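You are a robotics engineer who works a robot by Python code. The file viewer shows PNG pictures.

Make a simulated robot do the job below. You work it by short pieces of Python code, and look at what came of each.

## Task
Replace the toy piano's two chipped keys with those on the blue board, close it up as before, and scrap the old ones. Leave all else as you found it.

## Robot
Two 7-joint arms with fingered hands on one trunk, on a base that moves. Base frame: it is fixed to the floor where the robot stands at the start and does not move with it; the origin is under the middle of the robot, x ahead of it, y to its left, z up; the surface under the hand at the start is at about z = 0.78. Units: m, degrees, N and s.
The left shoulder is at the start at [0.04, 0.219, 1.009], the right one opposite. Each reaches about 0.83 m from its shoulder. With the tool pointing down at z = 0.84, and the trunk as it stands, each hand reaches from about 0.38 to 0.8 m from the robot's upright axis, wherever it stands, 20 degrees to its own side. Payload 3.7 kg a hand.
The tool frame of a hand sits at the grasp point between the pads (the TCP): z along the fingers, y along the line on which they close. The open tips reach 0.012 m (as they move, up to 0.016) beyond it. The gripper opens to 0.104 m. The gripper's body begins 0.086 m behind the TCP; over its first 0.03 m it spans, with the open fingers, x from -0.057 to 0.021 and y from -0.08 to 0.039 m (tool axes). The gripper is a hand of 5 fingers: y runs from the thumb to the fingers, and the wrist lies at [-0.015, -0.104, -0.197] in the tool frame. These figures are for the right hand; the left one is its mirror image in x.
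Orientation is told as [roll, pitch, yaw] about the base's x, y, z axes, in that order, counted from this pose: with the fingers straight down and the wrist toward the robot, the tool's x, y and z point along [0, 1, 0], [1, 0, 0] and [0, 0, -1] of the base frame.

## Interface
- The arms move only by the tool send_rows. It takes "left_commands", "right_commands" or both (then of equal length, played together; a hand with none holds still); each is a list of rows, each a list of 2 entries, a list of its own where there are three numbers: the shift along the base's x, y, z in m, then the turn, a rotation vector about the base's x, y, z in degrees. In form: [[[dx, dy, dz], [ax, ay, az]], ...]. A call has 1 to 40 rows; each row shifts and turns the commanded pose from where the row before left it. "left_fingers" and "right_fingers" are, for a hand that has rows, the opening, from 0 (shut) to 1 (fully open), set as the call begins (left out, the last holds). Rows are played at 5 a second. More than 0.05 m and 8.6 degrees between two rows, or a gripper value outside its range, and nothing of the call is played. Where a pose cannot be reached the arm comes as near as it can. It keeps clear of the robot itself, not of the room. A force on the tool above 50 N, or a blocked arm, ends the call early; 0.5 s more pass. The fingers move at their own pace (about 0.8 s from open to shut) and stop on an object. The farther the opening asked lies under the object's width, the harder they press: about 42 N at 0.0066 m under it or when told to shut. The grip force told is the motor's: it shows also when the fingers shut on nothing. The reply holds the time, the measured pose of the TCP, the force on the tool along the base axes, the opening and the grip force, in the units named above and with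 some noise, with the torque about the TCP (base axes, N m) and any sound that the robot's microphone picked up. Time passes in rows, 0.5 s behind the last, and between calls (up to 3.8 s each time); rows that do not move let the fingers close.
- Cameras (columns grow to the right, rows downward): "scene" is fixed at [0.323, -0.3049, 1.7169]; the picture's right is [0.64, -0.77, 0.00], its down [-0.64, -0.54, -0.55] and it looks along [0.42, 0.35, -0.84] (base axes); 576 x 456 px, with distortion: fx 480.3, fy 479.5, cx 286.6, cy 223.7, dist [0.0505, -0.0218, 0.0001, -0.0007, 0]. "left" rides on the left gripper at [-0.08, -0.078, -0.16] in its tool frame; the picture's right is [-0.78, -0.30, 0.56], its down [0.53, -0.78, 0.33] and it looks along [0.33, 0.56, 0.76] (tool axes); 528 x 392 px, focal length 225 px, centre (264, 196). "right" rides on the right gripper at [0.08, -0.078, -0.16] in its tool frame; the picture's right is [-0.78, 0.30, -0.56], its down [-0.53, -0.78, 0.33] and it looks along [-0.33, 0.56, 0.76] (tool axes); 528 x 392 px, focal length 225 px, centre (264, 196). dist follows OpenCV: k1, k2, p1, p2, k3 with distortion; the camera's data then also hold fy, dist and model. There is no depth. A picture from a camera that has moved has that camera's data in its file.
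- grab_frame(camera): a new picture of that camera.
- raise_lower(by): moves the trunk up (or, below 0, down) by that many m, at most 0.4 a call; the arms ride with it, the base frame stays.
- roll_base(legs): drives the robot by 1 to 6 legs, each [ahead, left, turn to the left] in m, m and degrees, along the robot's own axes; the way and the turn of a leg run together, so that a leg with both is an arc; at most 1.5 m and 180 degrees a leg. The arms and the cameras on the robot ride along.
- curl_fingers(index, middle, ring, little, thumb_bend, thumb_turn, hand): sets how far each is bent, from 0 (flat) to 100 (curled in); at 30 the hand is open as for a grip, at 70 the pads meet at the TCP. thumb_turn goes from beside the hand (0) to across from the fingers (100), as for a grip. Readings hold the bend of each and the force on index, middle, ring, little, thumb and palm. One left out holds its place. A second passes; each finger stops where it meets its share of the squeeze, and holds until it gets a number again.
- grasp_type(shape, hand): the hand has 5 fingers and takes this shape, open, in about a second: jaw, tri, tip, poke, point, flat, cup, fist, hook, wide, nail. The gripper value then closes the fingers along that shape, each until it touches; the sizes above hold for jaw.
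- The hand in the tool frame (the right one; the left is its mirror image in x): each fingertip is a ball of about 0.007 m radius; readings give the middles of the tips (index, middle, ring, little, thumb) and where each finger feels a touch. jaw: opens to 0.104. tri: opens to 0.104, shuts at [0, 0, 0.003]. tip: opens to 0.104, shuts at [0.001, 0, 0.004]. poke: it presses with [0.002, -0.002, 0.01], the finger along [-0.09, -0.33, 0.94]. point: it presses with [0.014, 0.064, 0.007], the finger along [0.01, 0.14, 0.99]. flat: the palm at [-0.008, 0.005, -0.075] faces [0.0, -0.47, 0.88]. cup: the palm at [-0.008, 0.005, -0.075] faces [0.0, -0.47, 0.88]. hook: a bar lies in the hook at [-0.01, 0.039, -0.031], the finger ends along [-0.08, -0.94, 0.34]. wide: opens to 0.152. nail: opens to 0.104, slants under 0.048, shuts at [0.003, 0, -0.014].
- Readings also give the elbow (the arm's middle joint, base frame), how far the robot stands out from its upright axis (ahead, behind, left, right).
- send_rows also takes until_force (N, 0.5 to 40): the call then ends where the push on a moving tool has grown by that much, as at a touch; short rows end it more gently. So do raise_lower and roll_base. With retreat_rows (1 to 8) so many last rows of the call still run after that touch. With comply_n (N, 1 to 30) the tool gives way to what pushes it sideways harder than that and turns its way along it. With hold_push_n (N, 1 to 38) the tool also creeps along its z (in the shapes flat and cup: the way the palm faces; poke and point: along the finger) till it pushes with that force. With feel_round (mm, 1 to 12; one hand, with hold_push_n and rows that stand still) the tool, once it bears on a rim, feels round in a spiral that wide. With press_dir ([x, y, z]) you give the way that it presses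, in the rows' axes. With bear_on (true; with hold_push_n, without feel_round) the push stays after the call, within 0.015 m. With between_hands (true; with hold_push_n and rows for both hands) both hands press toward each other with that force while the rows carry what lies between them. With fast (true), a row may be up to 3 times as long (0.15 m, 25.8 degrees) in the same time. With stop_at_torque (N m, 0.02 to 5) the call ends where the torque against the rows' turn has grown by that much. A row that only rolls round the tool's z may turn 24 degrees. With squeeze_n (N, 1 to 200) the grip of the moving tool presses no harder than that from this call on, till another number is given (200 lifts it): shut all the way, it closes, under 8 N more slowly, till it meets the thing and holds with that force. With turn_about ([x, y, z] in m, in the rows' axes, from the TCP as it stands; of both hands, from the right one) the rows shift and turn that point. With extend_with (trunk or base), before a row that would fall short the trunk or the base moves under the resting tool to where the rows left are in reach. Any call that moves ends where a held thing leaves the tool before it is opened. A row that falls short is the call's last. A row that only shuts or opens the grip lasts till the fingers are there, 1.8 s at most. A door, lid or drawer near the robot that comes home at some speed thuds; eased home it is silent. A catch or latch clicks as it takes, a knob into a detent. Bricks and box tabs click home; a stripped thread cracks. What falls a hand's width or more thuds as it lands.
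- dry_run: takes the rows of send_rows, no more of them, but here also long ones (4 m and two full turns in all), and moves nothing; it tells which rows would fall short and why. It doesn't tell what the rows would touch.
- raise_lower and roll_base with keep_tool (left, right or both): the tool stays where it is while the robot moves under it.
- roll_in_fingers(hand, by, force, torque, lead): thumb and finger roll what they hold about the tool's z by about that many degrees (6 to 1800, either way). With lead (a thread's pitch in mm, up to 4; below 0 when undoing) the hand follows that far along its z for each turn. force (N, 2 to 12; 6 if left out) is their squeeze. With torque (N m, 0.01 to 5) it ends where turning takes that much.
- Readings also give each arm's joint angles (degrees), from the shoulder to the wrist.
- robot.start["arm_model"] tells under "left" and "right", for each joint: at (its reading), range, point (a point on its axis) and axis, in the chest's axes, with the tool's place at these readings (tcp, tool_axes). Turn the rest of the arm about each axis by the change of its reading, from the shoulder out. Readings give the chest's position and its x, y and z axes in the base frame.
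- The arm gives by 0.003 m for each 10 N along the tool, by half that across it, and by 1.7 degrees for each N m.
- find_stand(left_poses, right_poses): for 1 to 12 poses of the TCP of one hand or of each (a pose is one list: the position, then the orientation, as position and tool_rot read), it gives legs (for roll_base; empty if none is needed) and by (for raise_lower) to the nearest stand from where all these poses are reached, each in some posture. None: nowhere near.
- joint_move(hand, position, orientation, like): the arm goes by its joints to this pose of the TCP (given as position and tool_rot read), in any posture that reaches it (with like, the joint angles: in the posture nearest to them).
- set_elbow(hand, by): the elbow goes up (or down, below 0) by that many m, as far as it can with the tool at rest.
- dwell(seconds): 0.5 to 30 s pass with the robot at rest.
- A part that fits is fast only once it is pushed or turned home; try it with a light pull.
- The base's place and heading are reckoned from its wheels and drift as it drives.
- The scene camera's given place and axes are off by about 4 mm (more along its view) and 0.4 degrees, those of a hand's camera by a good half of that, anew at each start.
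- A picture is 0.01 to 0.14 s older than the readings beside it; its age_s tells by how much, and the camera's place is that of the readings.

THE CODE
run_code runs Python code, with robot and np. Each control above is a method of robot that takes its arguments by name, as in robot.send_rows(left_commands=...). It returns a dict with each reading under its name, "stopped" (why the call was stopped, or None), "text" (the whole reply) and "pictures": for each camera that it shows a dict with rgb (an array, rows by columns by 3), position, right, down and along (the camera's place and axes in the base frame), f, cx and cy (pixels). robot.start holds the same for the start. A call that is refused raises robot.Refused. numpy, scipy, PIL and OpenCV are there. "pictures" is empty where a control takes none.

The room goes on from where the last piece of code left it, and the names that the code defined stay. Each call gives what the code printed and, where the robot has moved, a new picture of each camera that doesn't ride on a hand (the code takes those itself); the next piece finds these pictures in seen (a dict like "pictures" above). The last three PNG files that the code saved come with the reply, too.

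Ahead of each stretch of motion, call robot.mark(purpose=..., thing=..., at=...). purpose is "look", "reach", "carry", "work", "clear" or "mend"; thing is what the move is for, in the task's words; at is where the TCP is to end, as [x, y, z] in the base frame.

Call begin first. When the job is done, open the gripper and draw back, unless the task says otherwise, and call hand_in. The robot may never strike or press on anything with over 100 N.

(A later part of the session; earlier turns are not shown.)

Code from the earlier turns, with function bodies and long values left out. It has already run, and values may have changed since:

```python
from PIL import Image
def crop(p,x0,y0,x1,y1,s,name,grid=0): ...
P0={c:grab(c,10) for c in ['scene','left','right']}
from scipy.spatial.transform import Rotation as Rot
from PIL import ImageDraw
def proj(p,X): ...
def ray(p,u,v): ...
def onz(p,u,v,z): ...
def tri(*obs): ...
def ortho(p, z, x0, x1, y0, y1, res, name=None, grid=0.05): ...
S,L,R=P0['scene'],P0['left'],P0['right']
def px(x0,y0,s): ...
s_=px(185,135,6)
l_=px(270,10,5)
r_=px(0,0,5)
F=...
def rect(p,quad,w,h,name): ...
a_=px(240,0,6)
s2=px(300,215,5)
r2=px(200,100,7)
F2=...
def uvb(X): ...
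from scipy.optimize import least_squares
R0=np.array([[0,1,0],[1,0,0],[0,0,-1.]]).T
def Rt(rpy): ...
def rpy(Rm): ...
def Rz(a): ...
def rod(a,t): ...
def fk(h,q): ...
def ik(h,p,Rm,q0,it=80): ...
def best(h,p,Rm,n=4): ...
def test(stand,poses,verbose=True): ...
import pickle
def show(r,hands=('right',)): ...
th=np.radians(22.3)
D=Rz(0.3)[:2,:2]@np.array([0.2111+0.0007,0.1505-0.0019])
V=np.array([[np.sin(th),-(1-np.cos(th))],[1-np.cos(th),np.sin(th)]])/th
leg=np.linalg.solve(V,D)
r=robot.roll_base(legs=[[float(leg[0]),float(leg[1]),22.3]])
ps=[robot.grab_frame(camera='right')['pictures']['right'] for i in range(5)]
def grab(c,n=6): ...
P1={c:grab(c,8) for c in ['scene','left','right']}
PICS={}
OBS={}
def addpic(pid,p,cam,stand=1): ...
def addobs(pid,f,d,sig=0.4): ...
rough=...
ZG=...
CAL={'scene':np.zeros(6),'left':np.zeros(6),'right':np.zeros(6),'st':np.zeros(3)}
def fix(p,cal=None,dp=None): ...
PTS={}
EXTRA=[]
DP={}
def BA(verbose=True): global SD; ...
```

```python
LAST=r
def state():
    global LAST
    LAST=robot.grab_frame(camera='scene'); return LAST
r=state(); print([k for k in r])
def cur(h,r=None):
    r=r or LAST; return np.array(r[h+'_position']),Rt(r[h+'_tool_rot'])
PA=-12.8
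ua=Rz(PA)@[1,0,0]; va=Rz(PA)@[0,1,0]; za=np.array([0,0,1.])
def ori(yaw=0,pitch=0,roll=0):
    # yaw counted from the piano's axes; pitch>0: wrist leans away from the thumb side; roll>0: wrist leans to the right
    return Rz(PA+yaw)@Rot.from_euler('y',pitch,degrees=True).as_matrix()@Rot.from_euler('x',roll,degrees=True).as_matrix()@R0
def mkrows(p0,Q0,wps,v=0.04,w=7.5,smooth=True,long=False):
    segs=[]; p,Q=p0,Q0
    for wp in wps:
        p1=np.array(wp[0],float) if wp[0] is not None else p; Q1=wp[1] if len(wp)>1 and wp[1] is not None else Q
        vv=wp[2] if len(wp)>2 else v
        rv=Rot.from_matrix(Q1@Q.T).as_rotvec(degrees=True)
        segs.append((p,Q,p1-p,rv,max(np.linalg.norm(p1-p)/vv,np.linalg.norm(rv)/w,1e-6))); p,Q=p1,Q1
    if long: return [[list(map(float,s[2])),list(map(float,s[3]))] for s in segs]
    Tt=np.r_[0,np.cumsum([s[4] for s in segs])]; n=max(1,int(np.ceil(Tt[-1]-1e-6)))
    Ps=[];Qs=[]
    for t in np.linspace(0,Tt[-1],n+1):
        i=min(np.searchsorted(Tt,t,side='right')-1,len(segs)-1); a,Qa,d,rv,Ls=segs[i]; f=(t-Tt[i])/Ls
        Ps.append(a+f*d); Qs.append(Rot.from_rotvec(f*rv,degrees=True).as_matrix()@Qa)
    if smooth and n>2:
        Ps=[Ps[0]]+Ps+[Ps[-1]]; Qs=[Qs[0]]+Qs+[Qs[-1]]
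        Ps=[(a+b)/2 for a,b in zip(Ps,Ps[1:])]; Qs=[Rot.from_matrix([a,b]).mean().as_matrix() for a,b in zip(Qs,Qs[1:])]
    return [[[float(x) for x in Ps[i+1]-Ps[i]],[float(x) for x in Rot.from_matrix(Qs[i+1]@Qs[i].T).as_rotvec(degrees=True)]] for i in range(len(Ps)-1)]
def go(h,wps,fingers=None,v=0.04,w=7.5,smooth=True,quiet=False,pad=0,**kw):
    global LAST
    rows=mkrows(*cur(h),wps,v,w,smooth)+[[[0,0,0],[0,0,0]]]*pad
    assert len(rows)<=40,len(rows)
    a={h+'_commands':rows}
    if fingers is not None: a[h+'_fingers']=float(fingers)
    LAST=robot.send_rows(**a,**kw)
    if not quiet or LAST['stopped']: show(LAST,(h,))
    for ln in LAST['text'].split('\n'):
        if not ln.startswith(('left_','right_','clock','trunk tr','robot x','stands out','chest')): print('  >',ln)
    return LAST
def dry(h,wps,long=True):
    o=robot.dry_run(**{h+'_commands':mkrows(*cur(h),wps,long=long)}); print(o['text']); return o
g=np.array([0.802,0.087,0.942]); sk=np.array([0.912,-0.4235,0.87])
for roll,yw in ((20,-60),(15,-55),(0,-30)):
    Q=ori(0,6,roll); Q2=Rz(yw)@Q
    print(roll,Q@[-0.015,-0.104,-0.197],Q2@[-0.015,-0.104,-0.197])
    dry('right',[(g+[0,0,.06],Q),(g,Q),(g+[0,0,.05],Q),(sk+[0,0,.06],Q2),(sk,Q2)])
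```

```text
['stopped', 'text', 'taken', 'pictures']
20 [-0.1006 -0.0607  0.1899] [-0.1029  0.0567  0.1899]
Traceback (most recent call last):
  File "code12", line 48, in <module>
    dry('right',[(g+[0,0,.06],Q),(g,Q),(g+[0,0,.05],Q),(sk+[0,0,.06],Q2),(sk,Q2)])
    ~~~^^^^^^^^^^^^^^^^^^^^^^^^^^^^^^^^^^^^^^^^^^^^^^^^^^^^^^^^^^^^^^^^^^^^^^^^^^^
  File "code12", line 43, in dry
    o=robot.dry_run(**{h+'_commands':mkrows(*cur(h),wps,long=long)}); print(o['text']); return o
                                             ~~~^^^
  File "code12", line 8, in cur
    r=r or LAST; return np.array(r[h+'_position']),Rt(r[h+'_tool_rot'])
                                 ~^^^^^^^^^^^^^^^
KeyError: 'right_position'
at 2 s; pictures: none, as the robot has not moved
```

```python
def state(s=0.5):
    global LAST
    LAST=robot.dwell(seconds=s); return LAST
show(state())
for roll,yw in ((20,-60),(15,-55),(0,-30)):
    Q=ori(0,6,roll); Q2=Rz(yw)@Q
    print(roll,Q@[-0.015,-0.104,-0.197],Q2@[-0.015,-0.104,-0.197])
    o=dry('right',[(g+[0,0,.06],Q),(g,Q),(g+[0,0,.05],Q),(sk+[0,0,.06],Q2),(sk,Q2)])
print(o)
```

```text
stopped: None t 3.0
right pos [0.7035, 0.2052, 1.0336] rot [0.0, 0.2, 22.5] F [0.4, 0.2, -0.3] Tq [0.01, -0.04, -0.01] gap 0.1037 grip 0.1 ff [0.1, 0.0, 0.0, 0.0, 0.1, 0.0]
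   q [119.5, 39.7, -84.2, 104.5, -95.2, 92.5, -115.6] elbow(bench) [0.623 0.039 1.14 ]
   base [0.2124, 0.1512, 22.7] chest [0.2117, 0.1501, 1.0073]
   extra {'left_mean force': [-0.15, -0.25, 0.04], 'right_mean force': [-0.21, 0.11, 0.18]}
20 [-0.1006 -0.0607  0.1899] [-0.1029  0.0567  0.1899]
every row is in reach
right fingertips at the last pose, as now bent (base frame): [[0.935, -0.476, 0.864], [0.92, -0.481, 0.857], [0.903, -0.486, 0.855], [0.883, -0.491, 0.868], [0.895, -0.367, 0.875]]
15 [-0.0964 -0.0453  0.1963] [-0.0923  0.053   0.1963]
every row is in reach
right fingertips at the last pose, as now bent (base frame): [[0.939, -0.474, 0.863], [0.924, -0.48, 0.858], [0.908, -0.487, 0.857], [0.89, -0.494, 0.872], [0.89, -0.368, 0.875]]
0 [-0.0841  0.0037  0.2068] [-0.071   0.0453  0.2068]
right hand would fall short: row 4, 5 (row 4: the arm is stretched; short by 0.022 m and 1.0 degrees; the last pose is in reach with the trunk moved by 0.05 m; with extend_with the robot looks for a place from which the rows are in reach)
right fingertips at the last pose, as now bent (base frame): [[0.958, -0.458, 0.862], [0.947, -0.471, 0.861], [0.935, -0.483, 0.865], [0.925, -0.494, 0.884], [0.868, -0.383, 0.875]]
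{'stopped': None, 'text': 'right hand would fall short: row 4, 5 (row 4: the arm is stretched; short by 0.022 m and 1.0 degrees; the last pose is in reach with the trunk moved by 0.05 m; with extend_with the robot looks for a place from which the rows are in reach)\nright fingertips at the last pose, as now bent (base frame): [[0.958, -0.458, 0.862], [0.947, -0.471, 0.861], [0.935, -0.483, 0.865], [0.925, -0.494, 0.884], [0.868, -0.383, 0.875]]', 'right hand would fall short': 'row 4, 5 (row 4: the arm is stretched; short by 0.022 m and 1.0 degrees; the last pose is in reach with the trunk moved by 0.05 m; with extend_with the robot looks for a place from which the rows are in reach)', 'right fingertips at the last pose, as now bent (base frame)': [[0.958, -0.458, 0.862], [0.947, -0.471, 0.861], [0.935, -0.483, 0.865], [0.925, -0.494, 0.884], [0.868, -0.383, 0.875]], 'pictures': {}}
at 3 s; pictures: scene
```

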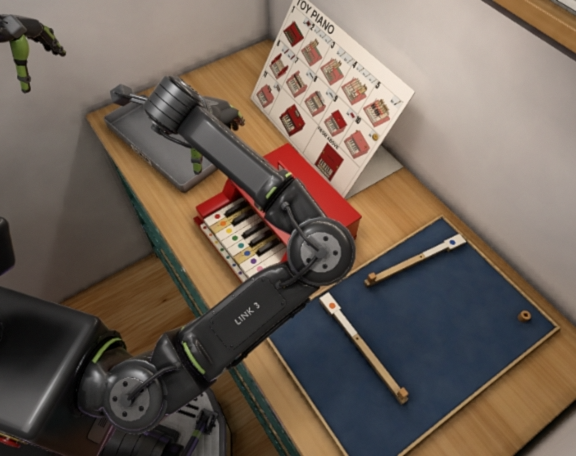

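```python
robot.mark(purpose='reach',thing='music desk on the toy piano',at=[0.802,0.087,0.942])
LAST=robot.grasp_type(shape='tri',hand='right'); print(LAST['right_fingertips'],LAST['right_bend'])
Qd=ori(0,6,15)
go('right',[(g+[0,0,0.055],Qd)],fingers=0.45,v=0.03)
print(LAST['right_fingertips'],LAST['right_bend'])
addpic('R2',grab('right'),'right')
crop(PICS['R2'],0,0,528,392,2,'a.png',20)
crop(PICS['R2'],100,120,380,392,4,'b.png',10)
```

```text
[[0.0092, 0.0579, 0.0028], [-0.0081, 0.0587, 0.0043], [-0.0248, -0.0074, -0.0532], [-0.0357, -0.0088, -0.0569], [-0.0008, -0.0596, 0.0015]] [31.0, 30.0, 94.0, 93.0, 30.0, 97.0]
stopped: None t 6.5
right pos [0.8027, 0.0886, 0.998] rot [15.0, 6.0, -12.9] F [1.1, -0.4, 0.0] Tq [-0.01, 0.0, -0.02] gap 0.0457 grip 0.0 ff [0.0, 0.0, 0.0, 0.1, 0.0, 0.0]
   q [113.5, 56.4, -85.9, 99.8, -101.4, 92.3, -97.8] elbow(bench) [ 0.623 -0.043  1.088]
   base [0.2124, 0.1512, 22.7] chest [0.2118, 0.1495, 1.0073]
   extra {"right joints allow a turn about the tool's z of": [100.0, -60.0]}
  > right joints allow a turn about the tool's z of: [100.0, -60.0]
[[0.0089, 0.03, 0.004], [-0.0091, 0.0301, 0.0043], [-0.0247, -0.0076, -0.0553], [-0.0358, -0.0077, -0.0622], [0.0008, -0.0307, 0.0029]] [52.0, 52.0, 95.0, 96.0, 52.0, 100.0]
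at 7 s; pictures: scene, a.png, b.png
```

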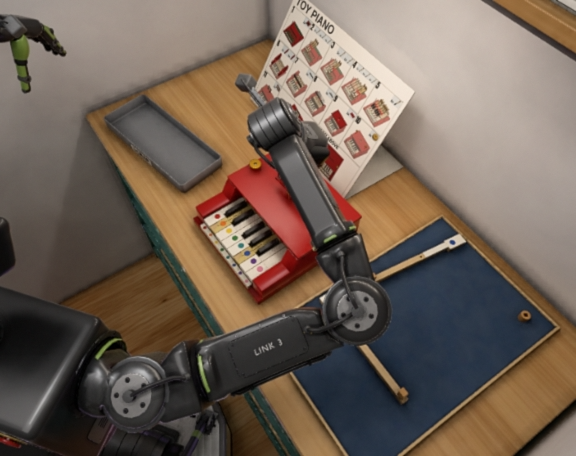

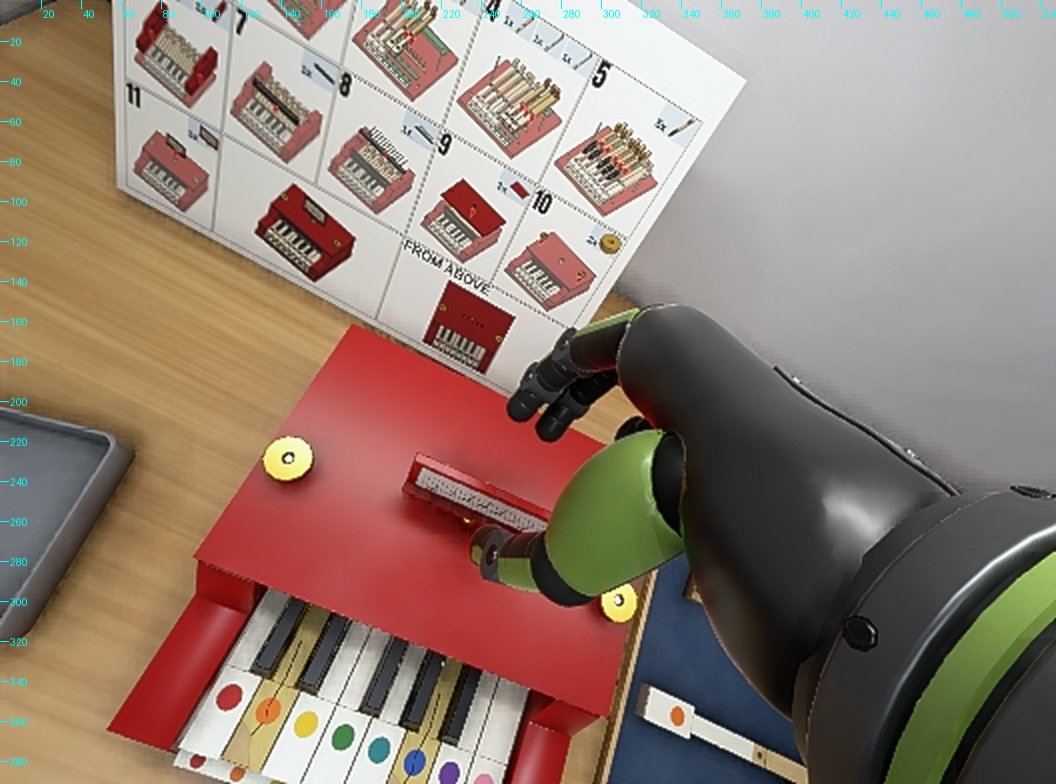

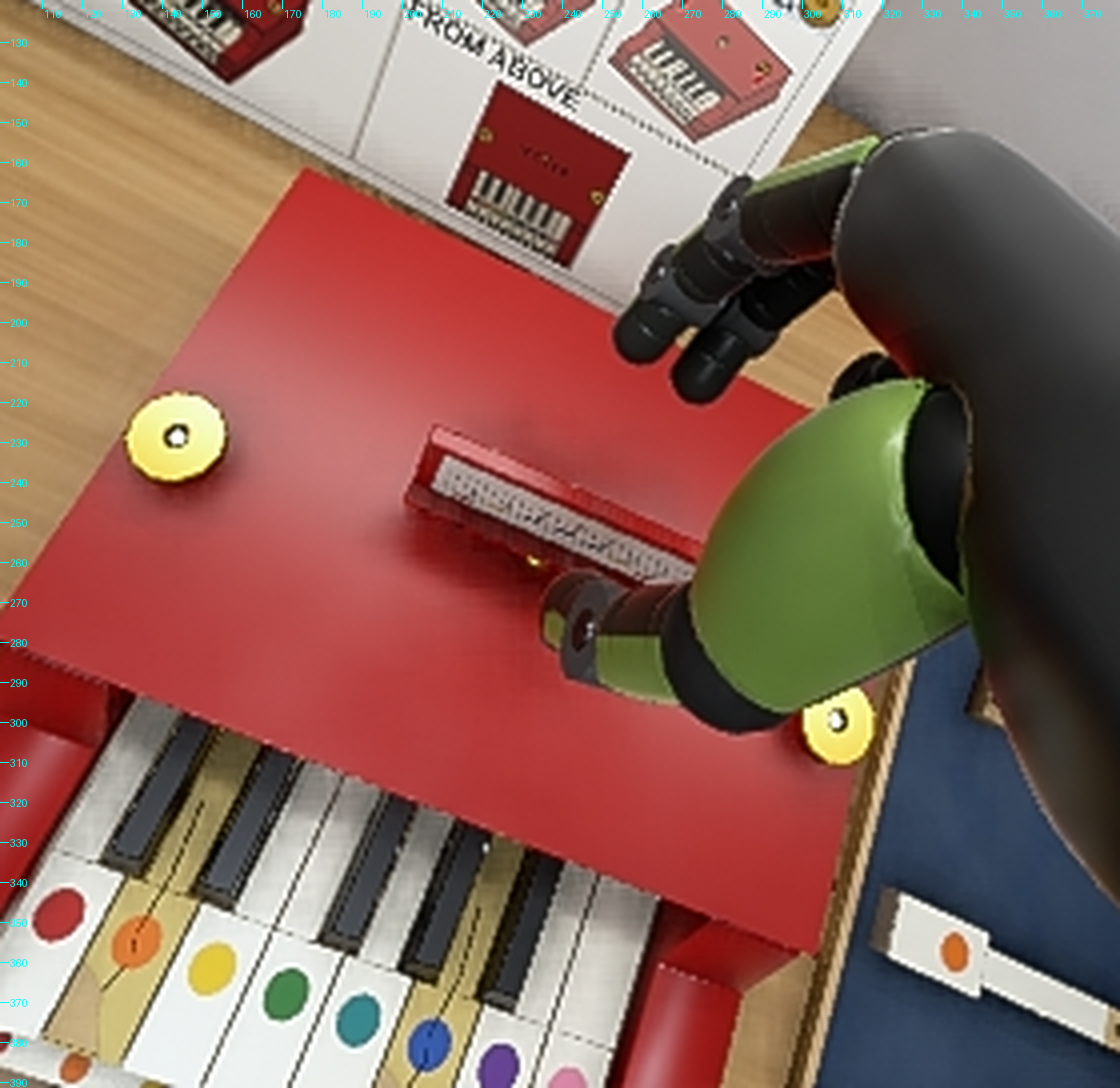

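```python
addobs('R2',px(100,120,4),{'nutL':(177,437),'nutR':(838,721),'red':(58,914),'orange':(136,941),'yellow':(212,968),'green':(286,994),'teal':(358,1020),'blue':(429,1044),'lidBL':(305,168,.6),'lidFR':(818,951,.6),'Odot':(955,952),'deskTL':(434,424,1.5)},0.3)
addobs('R2',px(0,0,2),{'cardTR':(746,81),'cardBL':(117,187),'lidFL':(193,555),'Ohole':(761,756)},0.7)
BA()
for k in ['nutL','nutR','lidFL','lidFR','lidBL','lidBR','red','pink','deskTL','deskTR','deskBL','deskBR','note','Odot','Bdot']: print(k,PTS[k],np.round(SD[k]*1e3,1))
def mark_pts(p,pts,box,s,name,grid=10):
    crop(p,*box,s,name,grid); im=Image.open(name); d=ImageDraw.Draw(im)
    for X in pts:
        u,v=proj(p,X); x=(u+.5-box[0])*s; y=(v+.5-box[1])*s; d.ellipse([x-2,y-2,x+2,y+2],fill=(0,255,0))
    im.save(name)
pc,Qc=cur('right'); tips=[pc+Qc@np.array(t) for t in LAST['right_fingertips']]
mark_pts(fix(PICS['R2']),tips,(190,180,310,310),8,'a.png')
crop(PICS['R2'],55,0,215,115,8,'b.png'); crop(PICS['R2'],200,0,360,140,8,'c.png')
```

```text
scene [ 0.  -1.2  2.1] [-0.22  0.05 -0.46]
left [-1.  -0.3  0.1] [ 0.1  -0.1   0.05]
right [1.1 0.9 0.7] [-0.09  0.   -0.16]
sd right [1.2 1.2 1.4] [0.12 0.14 0.14] st [-0.0001 -0.0004  0.0031]
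L0 rms 0.54 [('baseFL', np.float64(2.3))]
L1 rms 0.10 []
R0 rms 0.51 [('baseFR', np.float64(1.7)), ('baseFL', np.float64(1.2)), ('deskTR', np.float64(1.1))]
R1 rms 0.40 [('deskTR', np.float64(1.2))]
R2 rms 0.38 [('lidFL', np.float64(1.0))]
S0 rms 0.37 []
nutL [0.8127 0.1997 0.8886] [1.6 1.3 1.9]
nutR [ 0.7629 -0.0193  0.8887] [1.4 1.3 1.9]
lidFL [0.7545 0.2306 0.8741] [1.5 1.4 2. ]
lidFR [ 0.697  -0.0226  0.8741] [1.4 1.3 2. ]
lidBL [0.9184 0.1935 0.8741] [2.2 1.6 2. ]
lidBR [ 0.8613 -0.0596  0.8742] [2.1 1.6 2. ]
red [0.6823 0.1989 0.8262] [1.2 1.2 2.1]
pink [0.6459 0.0379 0.8263] [1.2 1.2 2.1]
deskTL [0.8141 0.1299 0.9529] [2.1 1.4 2.6]
deskTR [0.7916 0.0436 0.9548] [1.9 1.4 2.1]
deskBL [0.8053 0.1316 0.9007] [2.7 1.6 2.7]
deskBR [0.7881 0.0442 0.8988] [2.4 1.4 2.6]
note [0.8005 0.0883 0.924 ] [1.7 1.2 1.9]
Odot [ 0.6879 -0.1212  0.8031] [1.5 1.6 2.3]
Bdot [ 0.98   -0.2307  0.8031] [3.  2.3 2.3]
at 7 s; pictures: a.png, b.png, c.png
```

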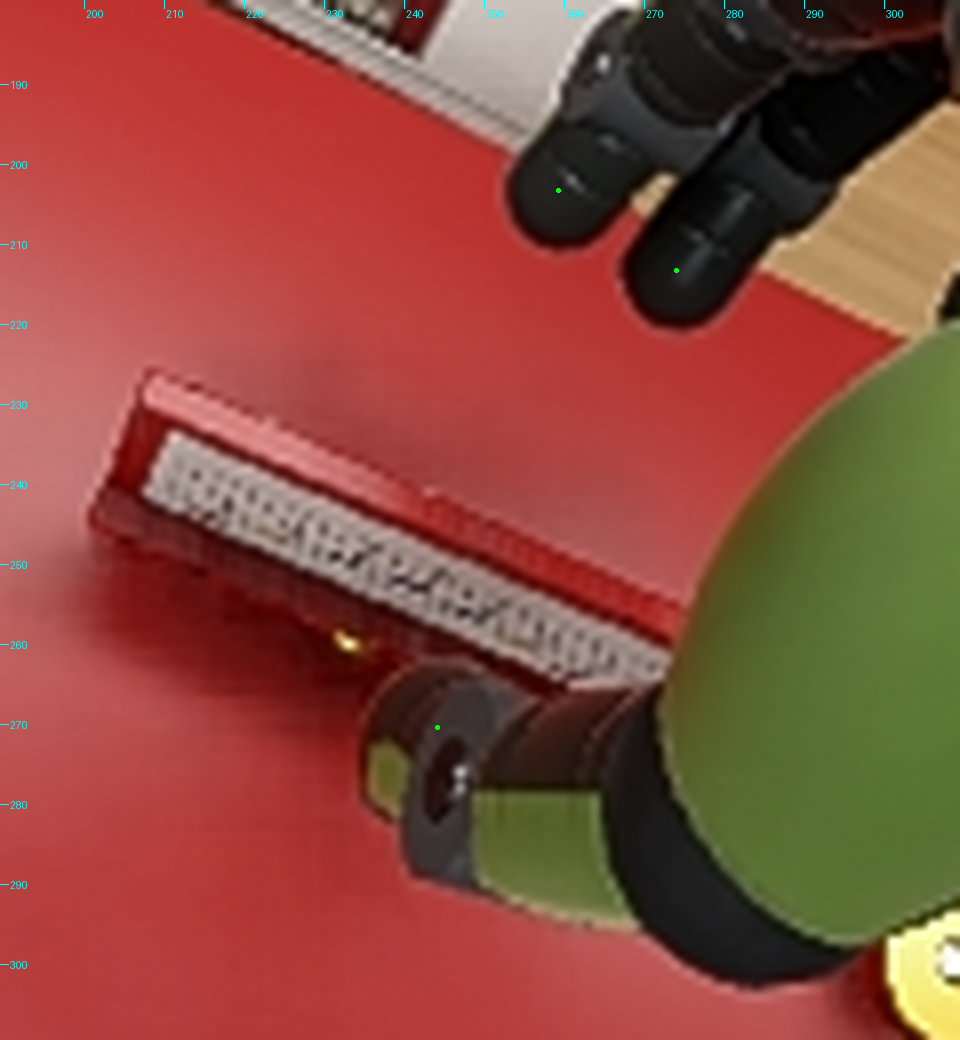

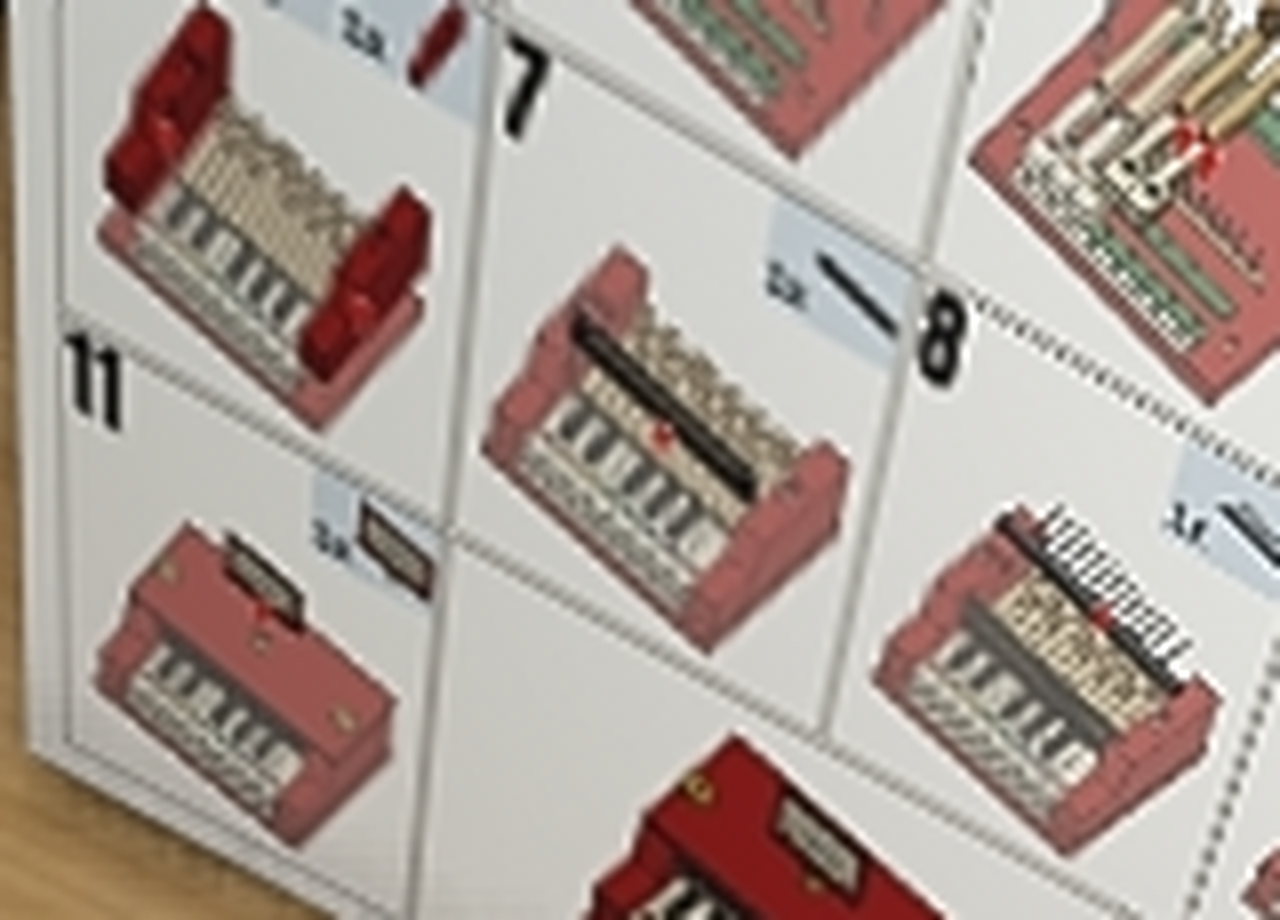

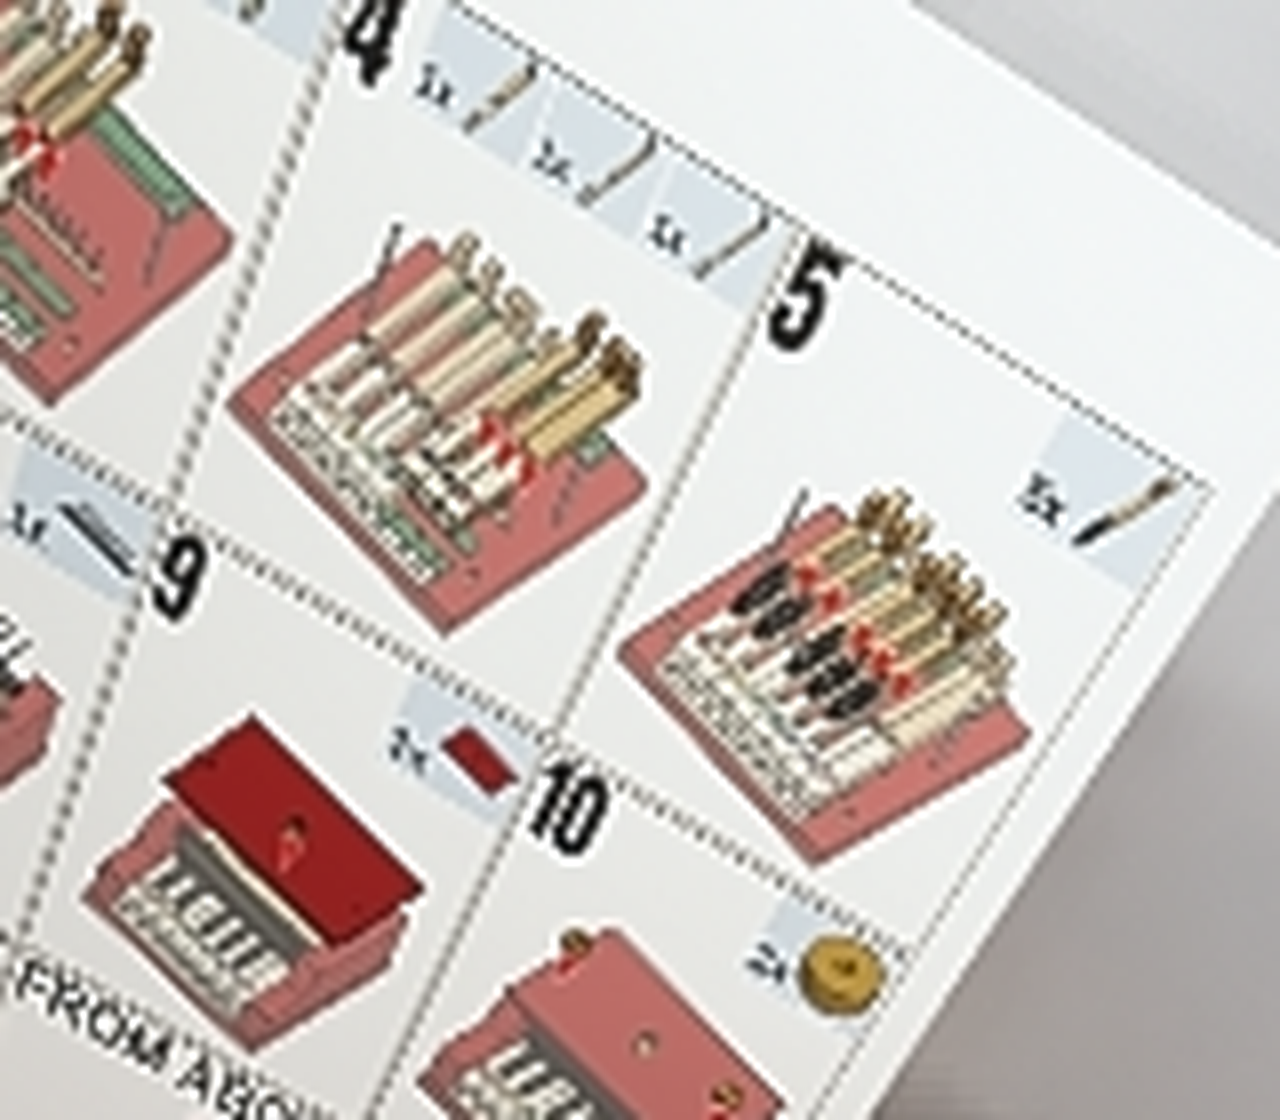

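```python
addobs('S0',s_,{'shTL':(562,178),'shTR':(706,334),'shBR':(699,394),'shBL':(563,243)},.6)
addobs('L0',l_,{'shTL':(224,322),'shTR':(469,170),'shBR':(498,281),'shBL':(271,415)},.5)
addobs('R0',r_,{'shTR':(1016,125),'shBR':(975,234),'shBL':(800,36)},.5)
addobs('R2',px(190,180,8),{'shTL':(170,429),'shBL':(142,497)},.5)
ZG+= [['shTL','shTR'],['shBL','shBR']]
TIPOBS=[('R2',tips[0],px(190,180,8)(561,192)),('R2',tips[1],px(190,180,8)(678,273))]
EXTRA[:]=[lambda cal,X:[(proj(fix(PICS[p],cal),t)-q)/0.5 for p,t,q in TIPOBS]]
BA()
O=(PTS['nutL']+PTS['nutR'])/2*[1,1,0]
def loc(X): X=np.asarray(X)-O; return np.array([X@ua,X@va,X[2]])
def W(a,b,z): return O+a*ua+b*va+z*za
print(O)
for k in ['nutL','nutR','lidFL','lidFR','lidBL','lidBR','red','pink','shTL','shTR','shBL','shBR','note','deskTL','deskTR','deskBL','deskBR']: print(k,loc(PTS[k]))
zl=PTS['lidFL'][2]
for pid,f,q in (('L0',l_,(403,426)),('R0',r_,(873,233)),('S0',s_,(622,385))):
    print(pid,loc(onz(fix(PICS[pid]),*f(*q),zl)))
for z in (0.954,): print('top',[loc(onz(fix(PICS['R2']),*px(190,180,8)(*q),z)) for q in ((150,370),(142,398),(680,608),(670,645))])
def ring(c,r,n=16): return [np.array(c)+r*np.array([np.cos(t),np.sin(t),0]) for t in np.linspace(0,2*np.pi,n,endpoint=False)]
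post=W(0.018,0,zl)
mark_pts(fix(PICS['L0']),ring(post,.008)+ring(post+[0,0,.02],.008),(325,60,375,110),14,'a.png')
mark_pts(fix(PICS['R0']),ring(post,.008)+ring(post+[0,0,.02],.008),(150,10,200,60),14,'b.png')
crop(PICS['S0'],505,297,545,337,18,'c.png',5)
```

```text
scene [-1.2 -2.2  1.3] [-0.27  0.12 -0.49]
left [-0.9 -0.2  0.4] [ 0.12 -0.14  0.05]
right [0.7 0.7 0.6] [-0.08  0.03 -0.17]
sd right [0.6 0.5 1.3] [0.11 0.13 0.13] st [-0.0004 -0.0004  0.0029]
L0 rms 0.55 [('baseFL', np.float64(2.3))]
L1 rms 0.11 []
R0 rms 0.50 [('baseFR', np.float64(1.7)), ('baseFL', np.float64(1.2)), ('deskTR', np.float64(1.1))]
R1 rms 0.40 [('deskTR', np.float64(1.2))]
R2 rms 0.41 [('lidFL', np.float64(1.1))]
S0 rms 0.53 [('shTR', np.float64(2.0)), ('shBL', np.float64(1.2))]
[0.7879 0.0903 0.    ]
nutL [0.     0.1124 0.8884]
nutR [-0.     -0.1124  0.8884]
lidFL [-0.0636  0.1296  0.8739]
lidFR [-0.0635 -0.1302  0.8739]
lidBL [0.1046 0.1298 0.8739]
lidBR [ 0.1049 -0.1298  0.874 ]
red [-0.127   0.0826  0.8259]
pink [-0.1269 -0.0825  0.826 ]
shTL [0.0122 0.0394 0.9498]
shTR [ 0.0115 -0.0404  0.9497]
shBL [0.0119 0.0396 0.9072]
shBR [ 0.0116 -0.04    0.9071]
note [0.0127 0.0009 0.9239]
deskTL [0.0168 0.0446 0.9528]
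deskTR [ 0.014  -0.0446  0.9547]
deskBL [0.0078 0.0442 0.9007]
deskBR [ 0.0104 -0.0448  0.8987]
L0 [0.007  0.0018 0.8739]
R0 [ 0.0098 -0.0061  0.8739]
S0 [ 0.0078 -0.0016  0.8739]
top [array([0.0168, 0.0451, 0.954 ]), array([0.0132, 0.0444, 0.954 ]), array([ 0.0168, -0.0294,  0.954 ]), array([ 0.0119, -0.0297,  0.954 ])]
at 7 s; pictures: a.png, b.png, c.png
```

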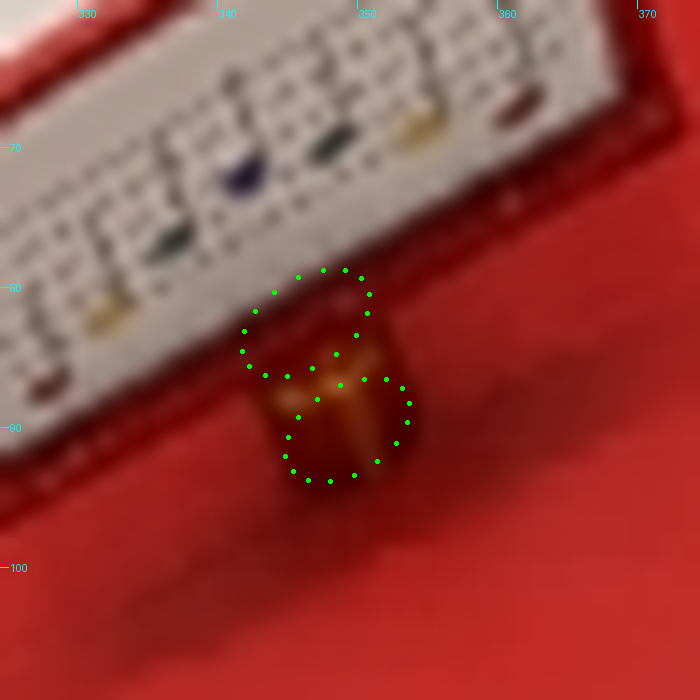

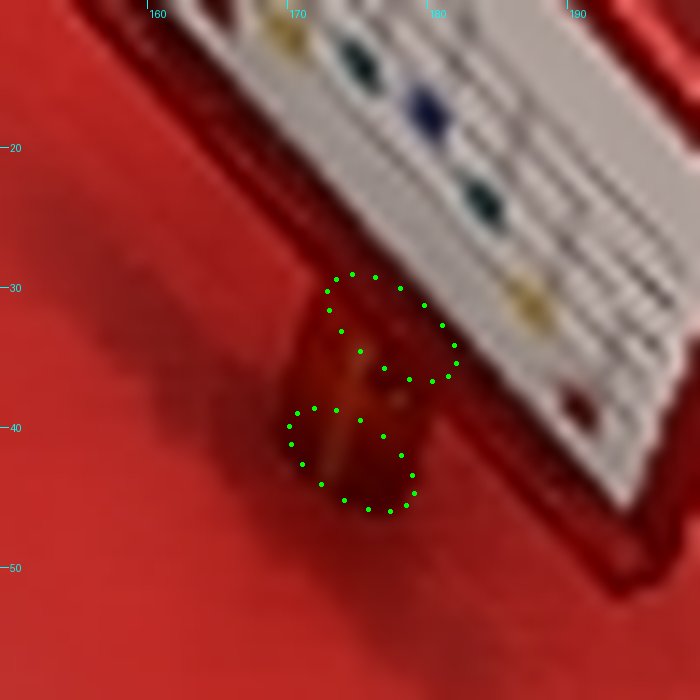

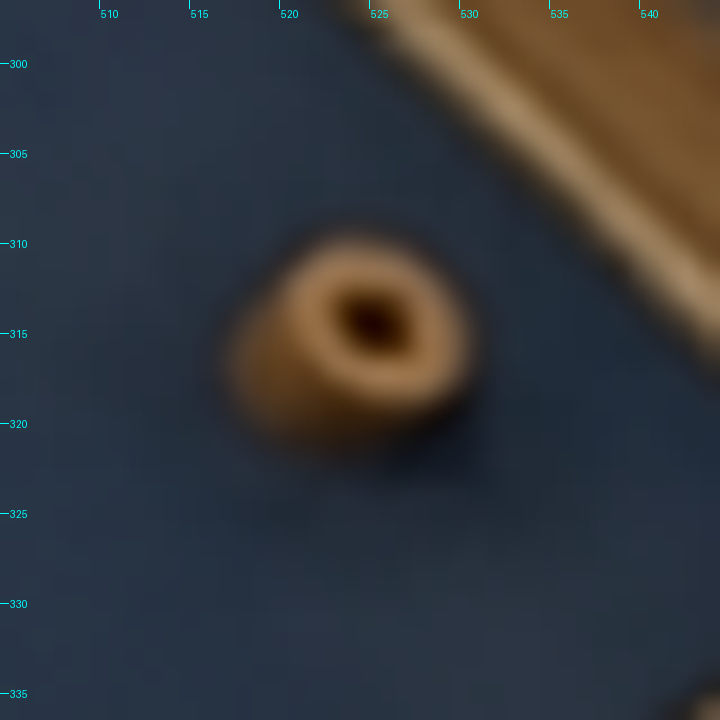

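```python
Sx=grab('scene',30); addpic('Sx',Sx,'scene')
for z in (0.805,0.81,0.815): print(z,onz(fix(PICS['Sx']),*px(505,297,18)(374,323),z))
ortho(fix(PICS['Sx']),0.81,0.89,0.95,-0.46,-0.40,0.0001,'a.png',0.01)
g=W(0.0148,0,0.940); sk=np.array([0.92,-0.428,0.86])
for roll,yw in ((0,-2),(10,-2),(15,-47),(30,-92),(10,-40)):
    Q=ori(0,0,roll); Q2=Rz(yw)@Q
    print(roll,yw)
    o=dry('right',[(g,Q),(g+[0,0,.05],Q),(sk+[0,0,.04],Q2),(sk,Q2)])
```

```text
0.805 [ 0.9242 -0.4268  0.805 ]
0.81 [ 0.9209 -0.4261  0.81  ]
0.815 [ 0.9177 -0.4254  0.815 ]
0 -2
right hand would fall short: row 3, 4 (row 3: joint 7 at its end (1 is at the shoulder); short by 0.07 m and 0.0 degrees; no clear posture reaches the last pose from here; it does with the base 0.0 m ahead and -0.1 to the left; it does with the tool turned by [-13.0, -8.0, 0.0] degrees about the base axes; with extend_with the robot looks for a place from which the rows are in reach)
right fingertips at the last pose, as now bent (base frame): [[0.95, -0.428, 0.856], [0.945, -0.445, 0.856], [0.906, -0.451, 0.915], [0.902, -0.462, 0.922], [0.889, -0.421, 0.857]]
10 -2
right hand would fall short: row 3, 4 (row 3: joint 7 at its end (1 is at the shoulder); short by 0.085 m and 0.0 degrees; no clear posture reaches the last pose from here; it does with the base 0.0 m ahead and -0.1 to the left; it does with the tool turned by [-7.0, -29.0, -5.0] degrees about the base axes; with extend_with the robot looks for a place from which the rows are in reach)
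right fingertips at the last pose, as now bent (base frame): [[0.95, -0.427, 0.857], [0.946, -0.445, 0.854], [0.903, -0.46, 0.909], [0.899, -0.472, 0.914], [0.889, -0.421, 0.857]]
15 -47
every row is in reach
right fingertips at the last pose, as now bent (base frame): [[0.942, -0.45, 0.858], [0.927, -0.459, 0.853], [0.882, -0.442, 0.906], [0.871, -0.448, 0.91], [0.904, -0.402, 0.857]]
30 -92
every row is in reach
right fingertips at the last pose, as now bent (base frame): [[0.921, -0.461, 0.861], [0.905, -0.457, 0.852], [0.873, -0.41, 0.895], [0.861, -0.406, 0.895], [0.928, -0.399, 0.857]]
10 -40
every row is in reach
right fingertips at the last pose, as now bent (base frame): [[0.944, -0.447, 0.857], [0.93, -0.458, 0.854], [0.887, -0.444, 0.909], [0.877, -0.451, 0.914], [0.9, -0.404, 0.857]]
at 7 s; pictures: scene, a.png
```

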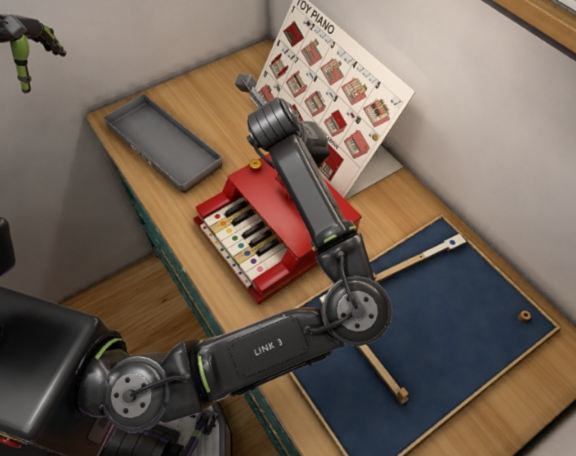

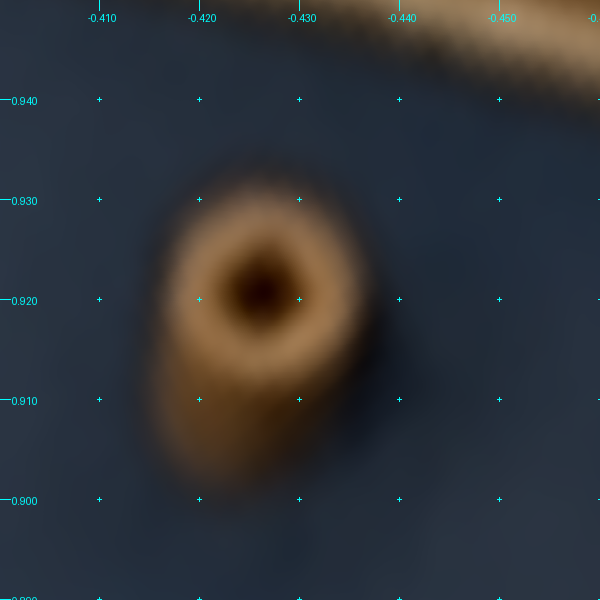

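```python
Qd=ori(0,0,15); g=W(0.0148,0,0.940)
def grip(h,val,sq=None,n=1,**kw):
    global LAST
    a={h+'_commands':[[[0,0,0],[0,0,0]]]*n,h+'_fingers':float(val)}
    if sq: a['squeeze_n']=sq
    LAST=robot.send_rows(**a,**kw); show(LAST,(h,)); print('   tips',LAST[h+'_fingertips'])
    return LAST
go('right',[(g+[0,0,.03],Qd),(g,Qd,0.015)],fingers=0.28,v=0.02)
grip('right',0,12,n=3)
print(LAST['text'])
addpic('R3',grab('right'),'right')
crop(PICS['R3'],0,0,528,392,2,'a.png',20)
crop(PICS['R3'],160,150,340,310,6,'b.png',10)
```

```text
stopped: None t 8.0
right pos [0.8014, 0.0865, 0.9403] rot [15.0, 0.0, -12.8] F [0.7, 0.2, -1.4] Tq [-0.02, 0.03, -0.01] gap 0.0274 grip 0.0 ff [0.0, 0.0, 0.0, 0.0, 0.0, 0.0]
   q [108.9, 61.0, -90.6, 110.6, -111.8, 85.0, -90.9] elbow(bench) [ 0.621 -0.064  1.063]
   base [0.2124, 0.1512, 22.7] chest [0.2117, 0.1499, 1.0093]
   extra {"right joints allow a turn about the tool's z of": [290.0, -60.0]}
  > right joints allow a turn about the tool's z of: [290.0, -60.0]
stopped: None t 10.0
right pos [0.802, 0.0863, 0.9403] rot [15.0, 0.0, -12.9] F [2.5, -0.8, 0.0] Tq [0.0, -0.04, -0.03] gap 0.0 grip 12.2 ff [8.6, 4.7, 0.0, 0.0, 10.9, 0.0]
   q [108.8, 61.1, -90.6, 110.8, -111.9, 85.0, -90.7] elbow(bench) [ 0.621 -0.063  1.064]
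   base [0.2124, 0.1512, 22.7] chest [0.212, 0.1498, 1.0092]
   extra {'left_mean force': [0.1, -0.04, -0.1], 'right_mean force': [1.11, -0.2, 0.18], 'right_touch': [[0.0092, 0.0022, 0.0052], [-0.0089, 0.0017, 0.0027], None, None, [-0.0001, -0.0029, 0.003]], "right joints allow a turn about the tool's z of": [290.0, -60.0]}
   tips [[0.0099, 0.0073, 0.0051], [-0.0084, 0.0073, 0.0028], [-0.0232, -0.0068, -0.062], [-0.0356, -0.0071, -0.0683], [0.0006, -0.0083, 0.0036]]
clock: 10.0
left_position: [0.6167, 0.5895, 1.057]
left_tool_rot: [-0.1, 0.1, 22.5]
left_contact_force: [-0.1, -0.4, -0.2]
left_mean force: [0.1, -0.04, -0.1]
left_torque: [0.03, -0.01, 0.02]
left_finger_gap: 0.1037
left_gripper_force: 0.1
left_shape: jaw
left_bend: [30.0, 30.0, 30.0, 30.0, 30.0, 97.0]
left_finger forces: [0.0, 0.0, 0.0, 0.0, 0.0, 0.1]
left_fingertips: [[-0.0062, 0.0579, 0.0027], [0.0107, 0.0587, 0.0045], [0.0278, 0.06, 0.0], [0.0429, 0.0572, -0.0187], [0.0, -0.0586, 0.0018]]
left_joint angles: [100.6, 42.8, -57.0, 87.1, 69.7, -102.5, 36.5]
left_elbow: [0.3064, 0.6461, 1.0647]
right_position: [0.802, 0.0863, 0.9403]
right_tool_rot: [15.0, 0.0, -12.9]
right_contact_force: [2.5, -0.8, 0.0]
right_mean force: [1.11, -0.2, 0.18]
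right_torque: [0.0, -0.04, -0.03]
right_finger_gap: 0.0
right_gripper_force: 12.2
right_shape: tri
right_bend: [68.0, 70.0, 100.0, 100.0, 69.0, 100.0]
right_finger forces: [8.6, 4.7, 0.0, 0.0, 10.9, 0.0]
right_fingertips: [[0.0099, 0.0073, 0.0051], [-0.0084, 0.0073, 0.0028], [-0.0232, -0.0068, -0.062], [-0.0356, -0.0071, -0.0683], [0.0006, -0.0083, 0.0036]]
right_touch: [[0.0092, 0.0022, 0.0052], [-0.0089, 0.0017, 0.0027], -, -, [-0.0001, -0.0029, 0.003]]
right_joint angles: [108.8, 61.1, -90.6, 110.8, -111.9, 85.0, -90.7]
right_elbow: [0.5832, -0.2215, 1.0645]
right joints allow a turn about the tool's z of: [290.0, -60.0]
trunk travel left (down, up): [-0.246, 0.226]
robot x, y, heading: [0.2124, 0.1512, 22.7]
stands out: [0.62, 0.42, 0.5, 0.554]
chest position: [0.212, 0.1498, 1.0092]
chest axes: [[0.9239, 0.3826, -0.002], [-0.3826, 0.9239, 0.0006], [0.0021, 0.0002, 1.0]]
at 10 s; pictures: scene, a.png, b.png
```

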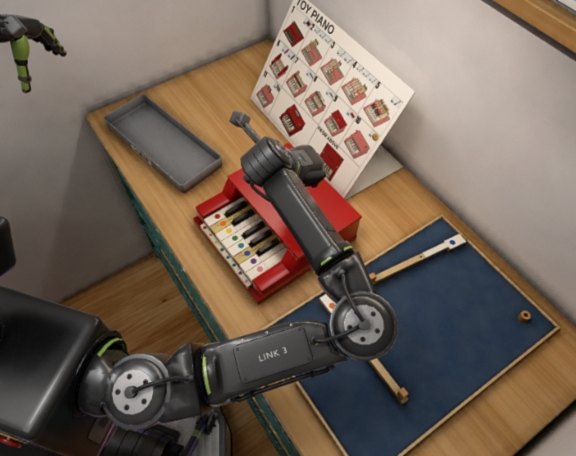

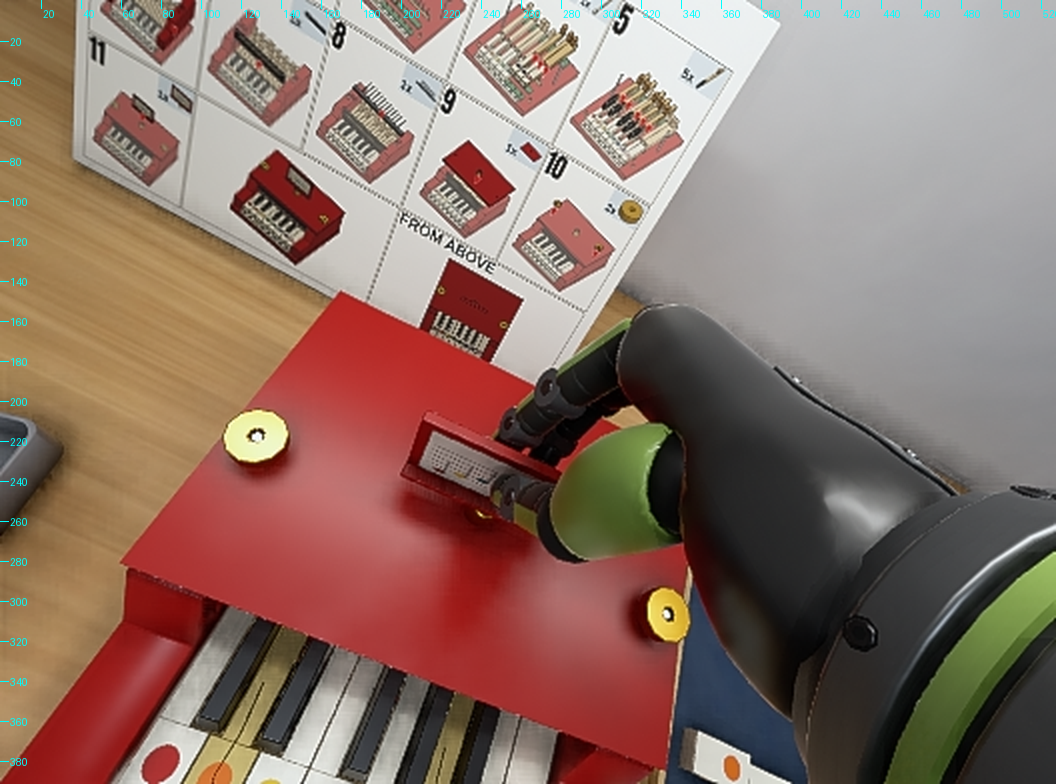

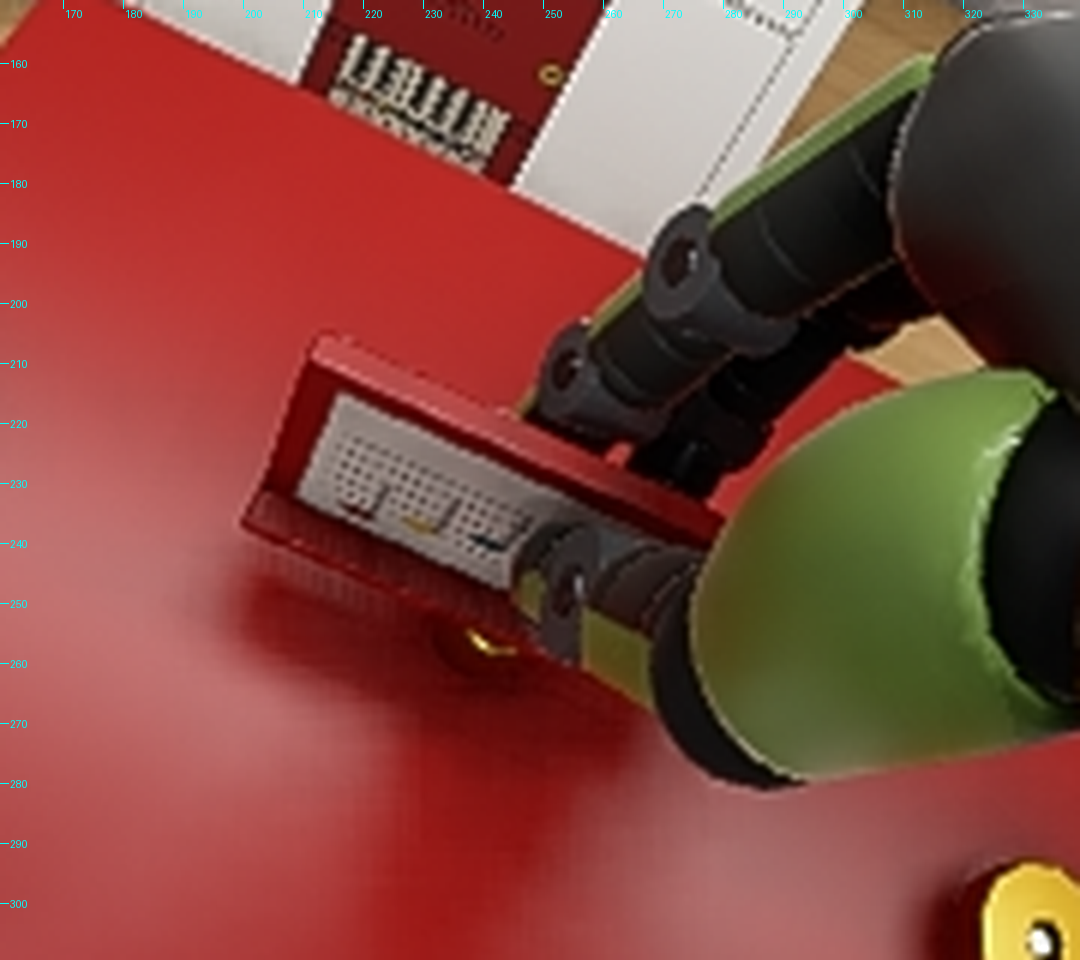

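```python
HOME={'desk':cur('right')}
robot.mark(purpose='carry',thing='music desk, to the socket on the blue board',at=[0.921,-0.426,0.856])
p,Q=cur('right')
go('right',[(p+[0,0,0.035],Qd)],v=0.005,until_force=9,smooth=False)
print(LAST.get('right_touch'),LAST['right_fingertips'])
addpic('R4',grab('right'),'right')
crop(PICS['R4'],160,150,340,310,6,'b.png',10)
```

```text
stopped: None t 11.8
right pos [0.8016, 0.0862, 0.9761] rot [15.0, 0.1, -12.7] F [-0.4, -0.1, -0.2] Tq [0.0, 0.01, -0.01] gap 0.0 grip 12.0 ff [6.3, 5.4, 0.0, 0.0, 11.8, 0.0]
   q [112.0, 59.5, -88.2, 107.7, -108.6, 88.6, -93.6] elbow(bench) [ 0.621 -0.059  1.078]
   base [0.2124, 0.1512, 22.7] chest [0.2115, 0.15, 1.0093]
   extra {'right_touch': [[0.0093, 0.0009, 0.0035], [-0.0082, 0.0035, 0.0037], None, None, [0.0013, -0.0031, 0.0032]], "right joints allow a turn about the tool's z of": [120.0, -60.0], 'heard': 'pop'}
  > right joints allow a turn about the tool's z of: [120.0, -60.0]
  > heard: pop
[[0.0093, 0.0009, 0.0035], [-0.0082, 0.0035, 0.0037], None, None, [0.0013, -0.0031, 0.0032]] [[0.01, 0.005, 0.0042], [-0.0081, 0.0079, 0.0048], [-0.0248, -0.0042, -0.0644], [-0.0369, -0.0065, -0.0707], [0.0006, -0.0083, 0.0036]]
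at 12 s; pictures: scene, b.png
```

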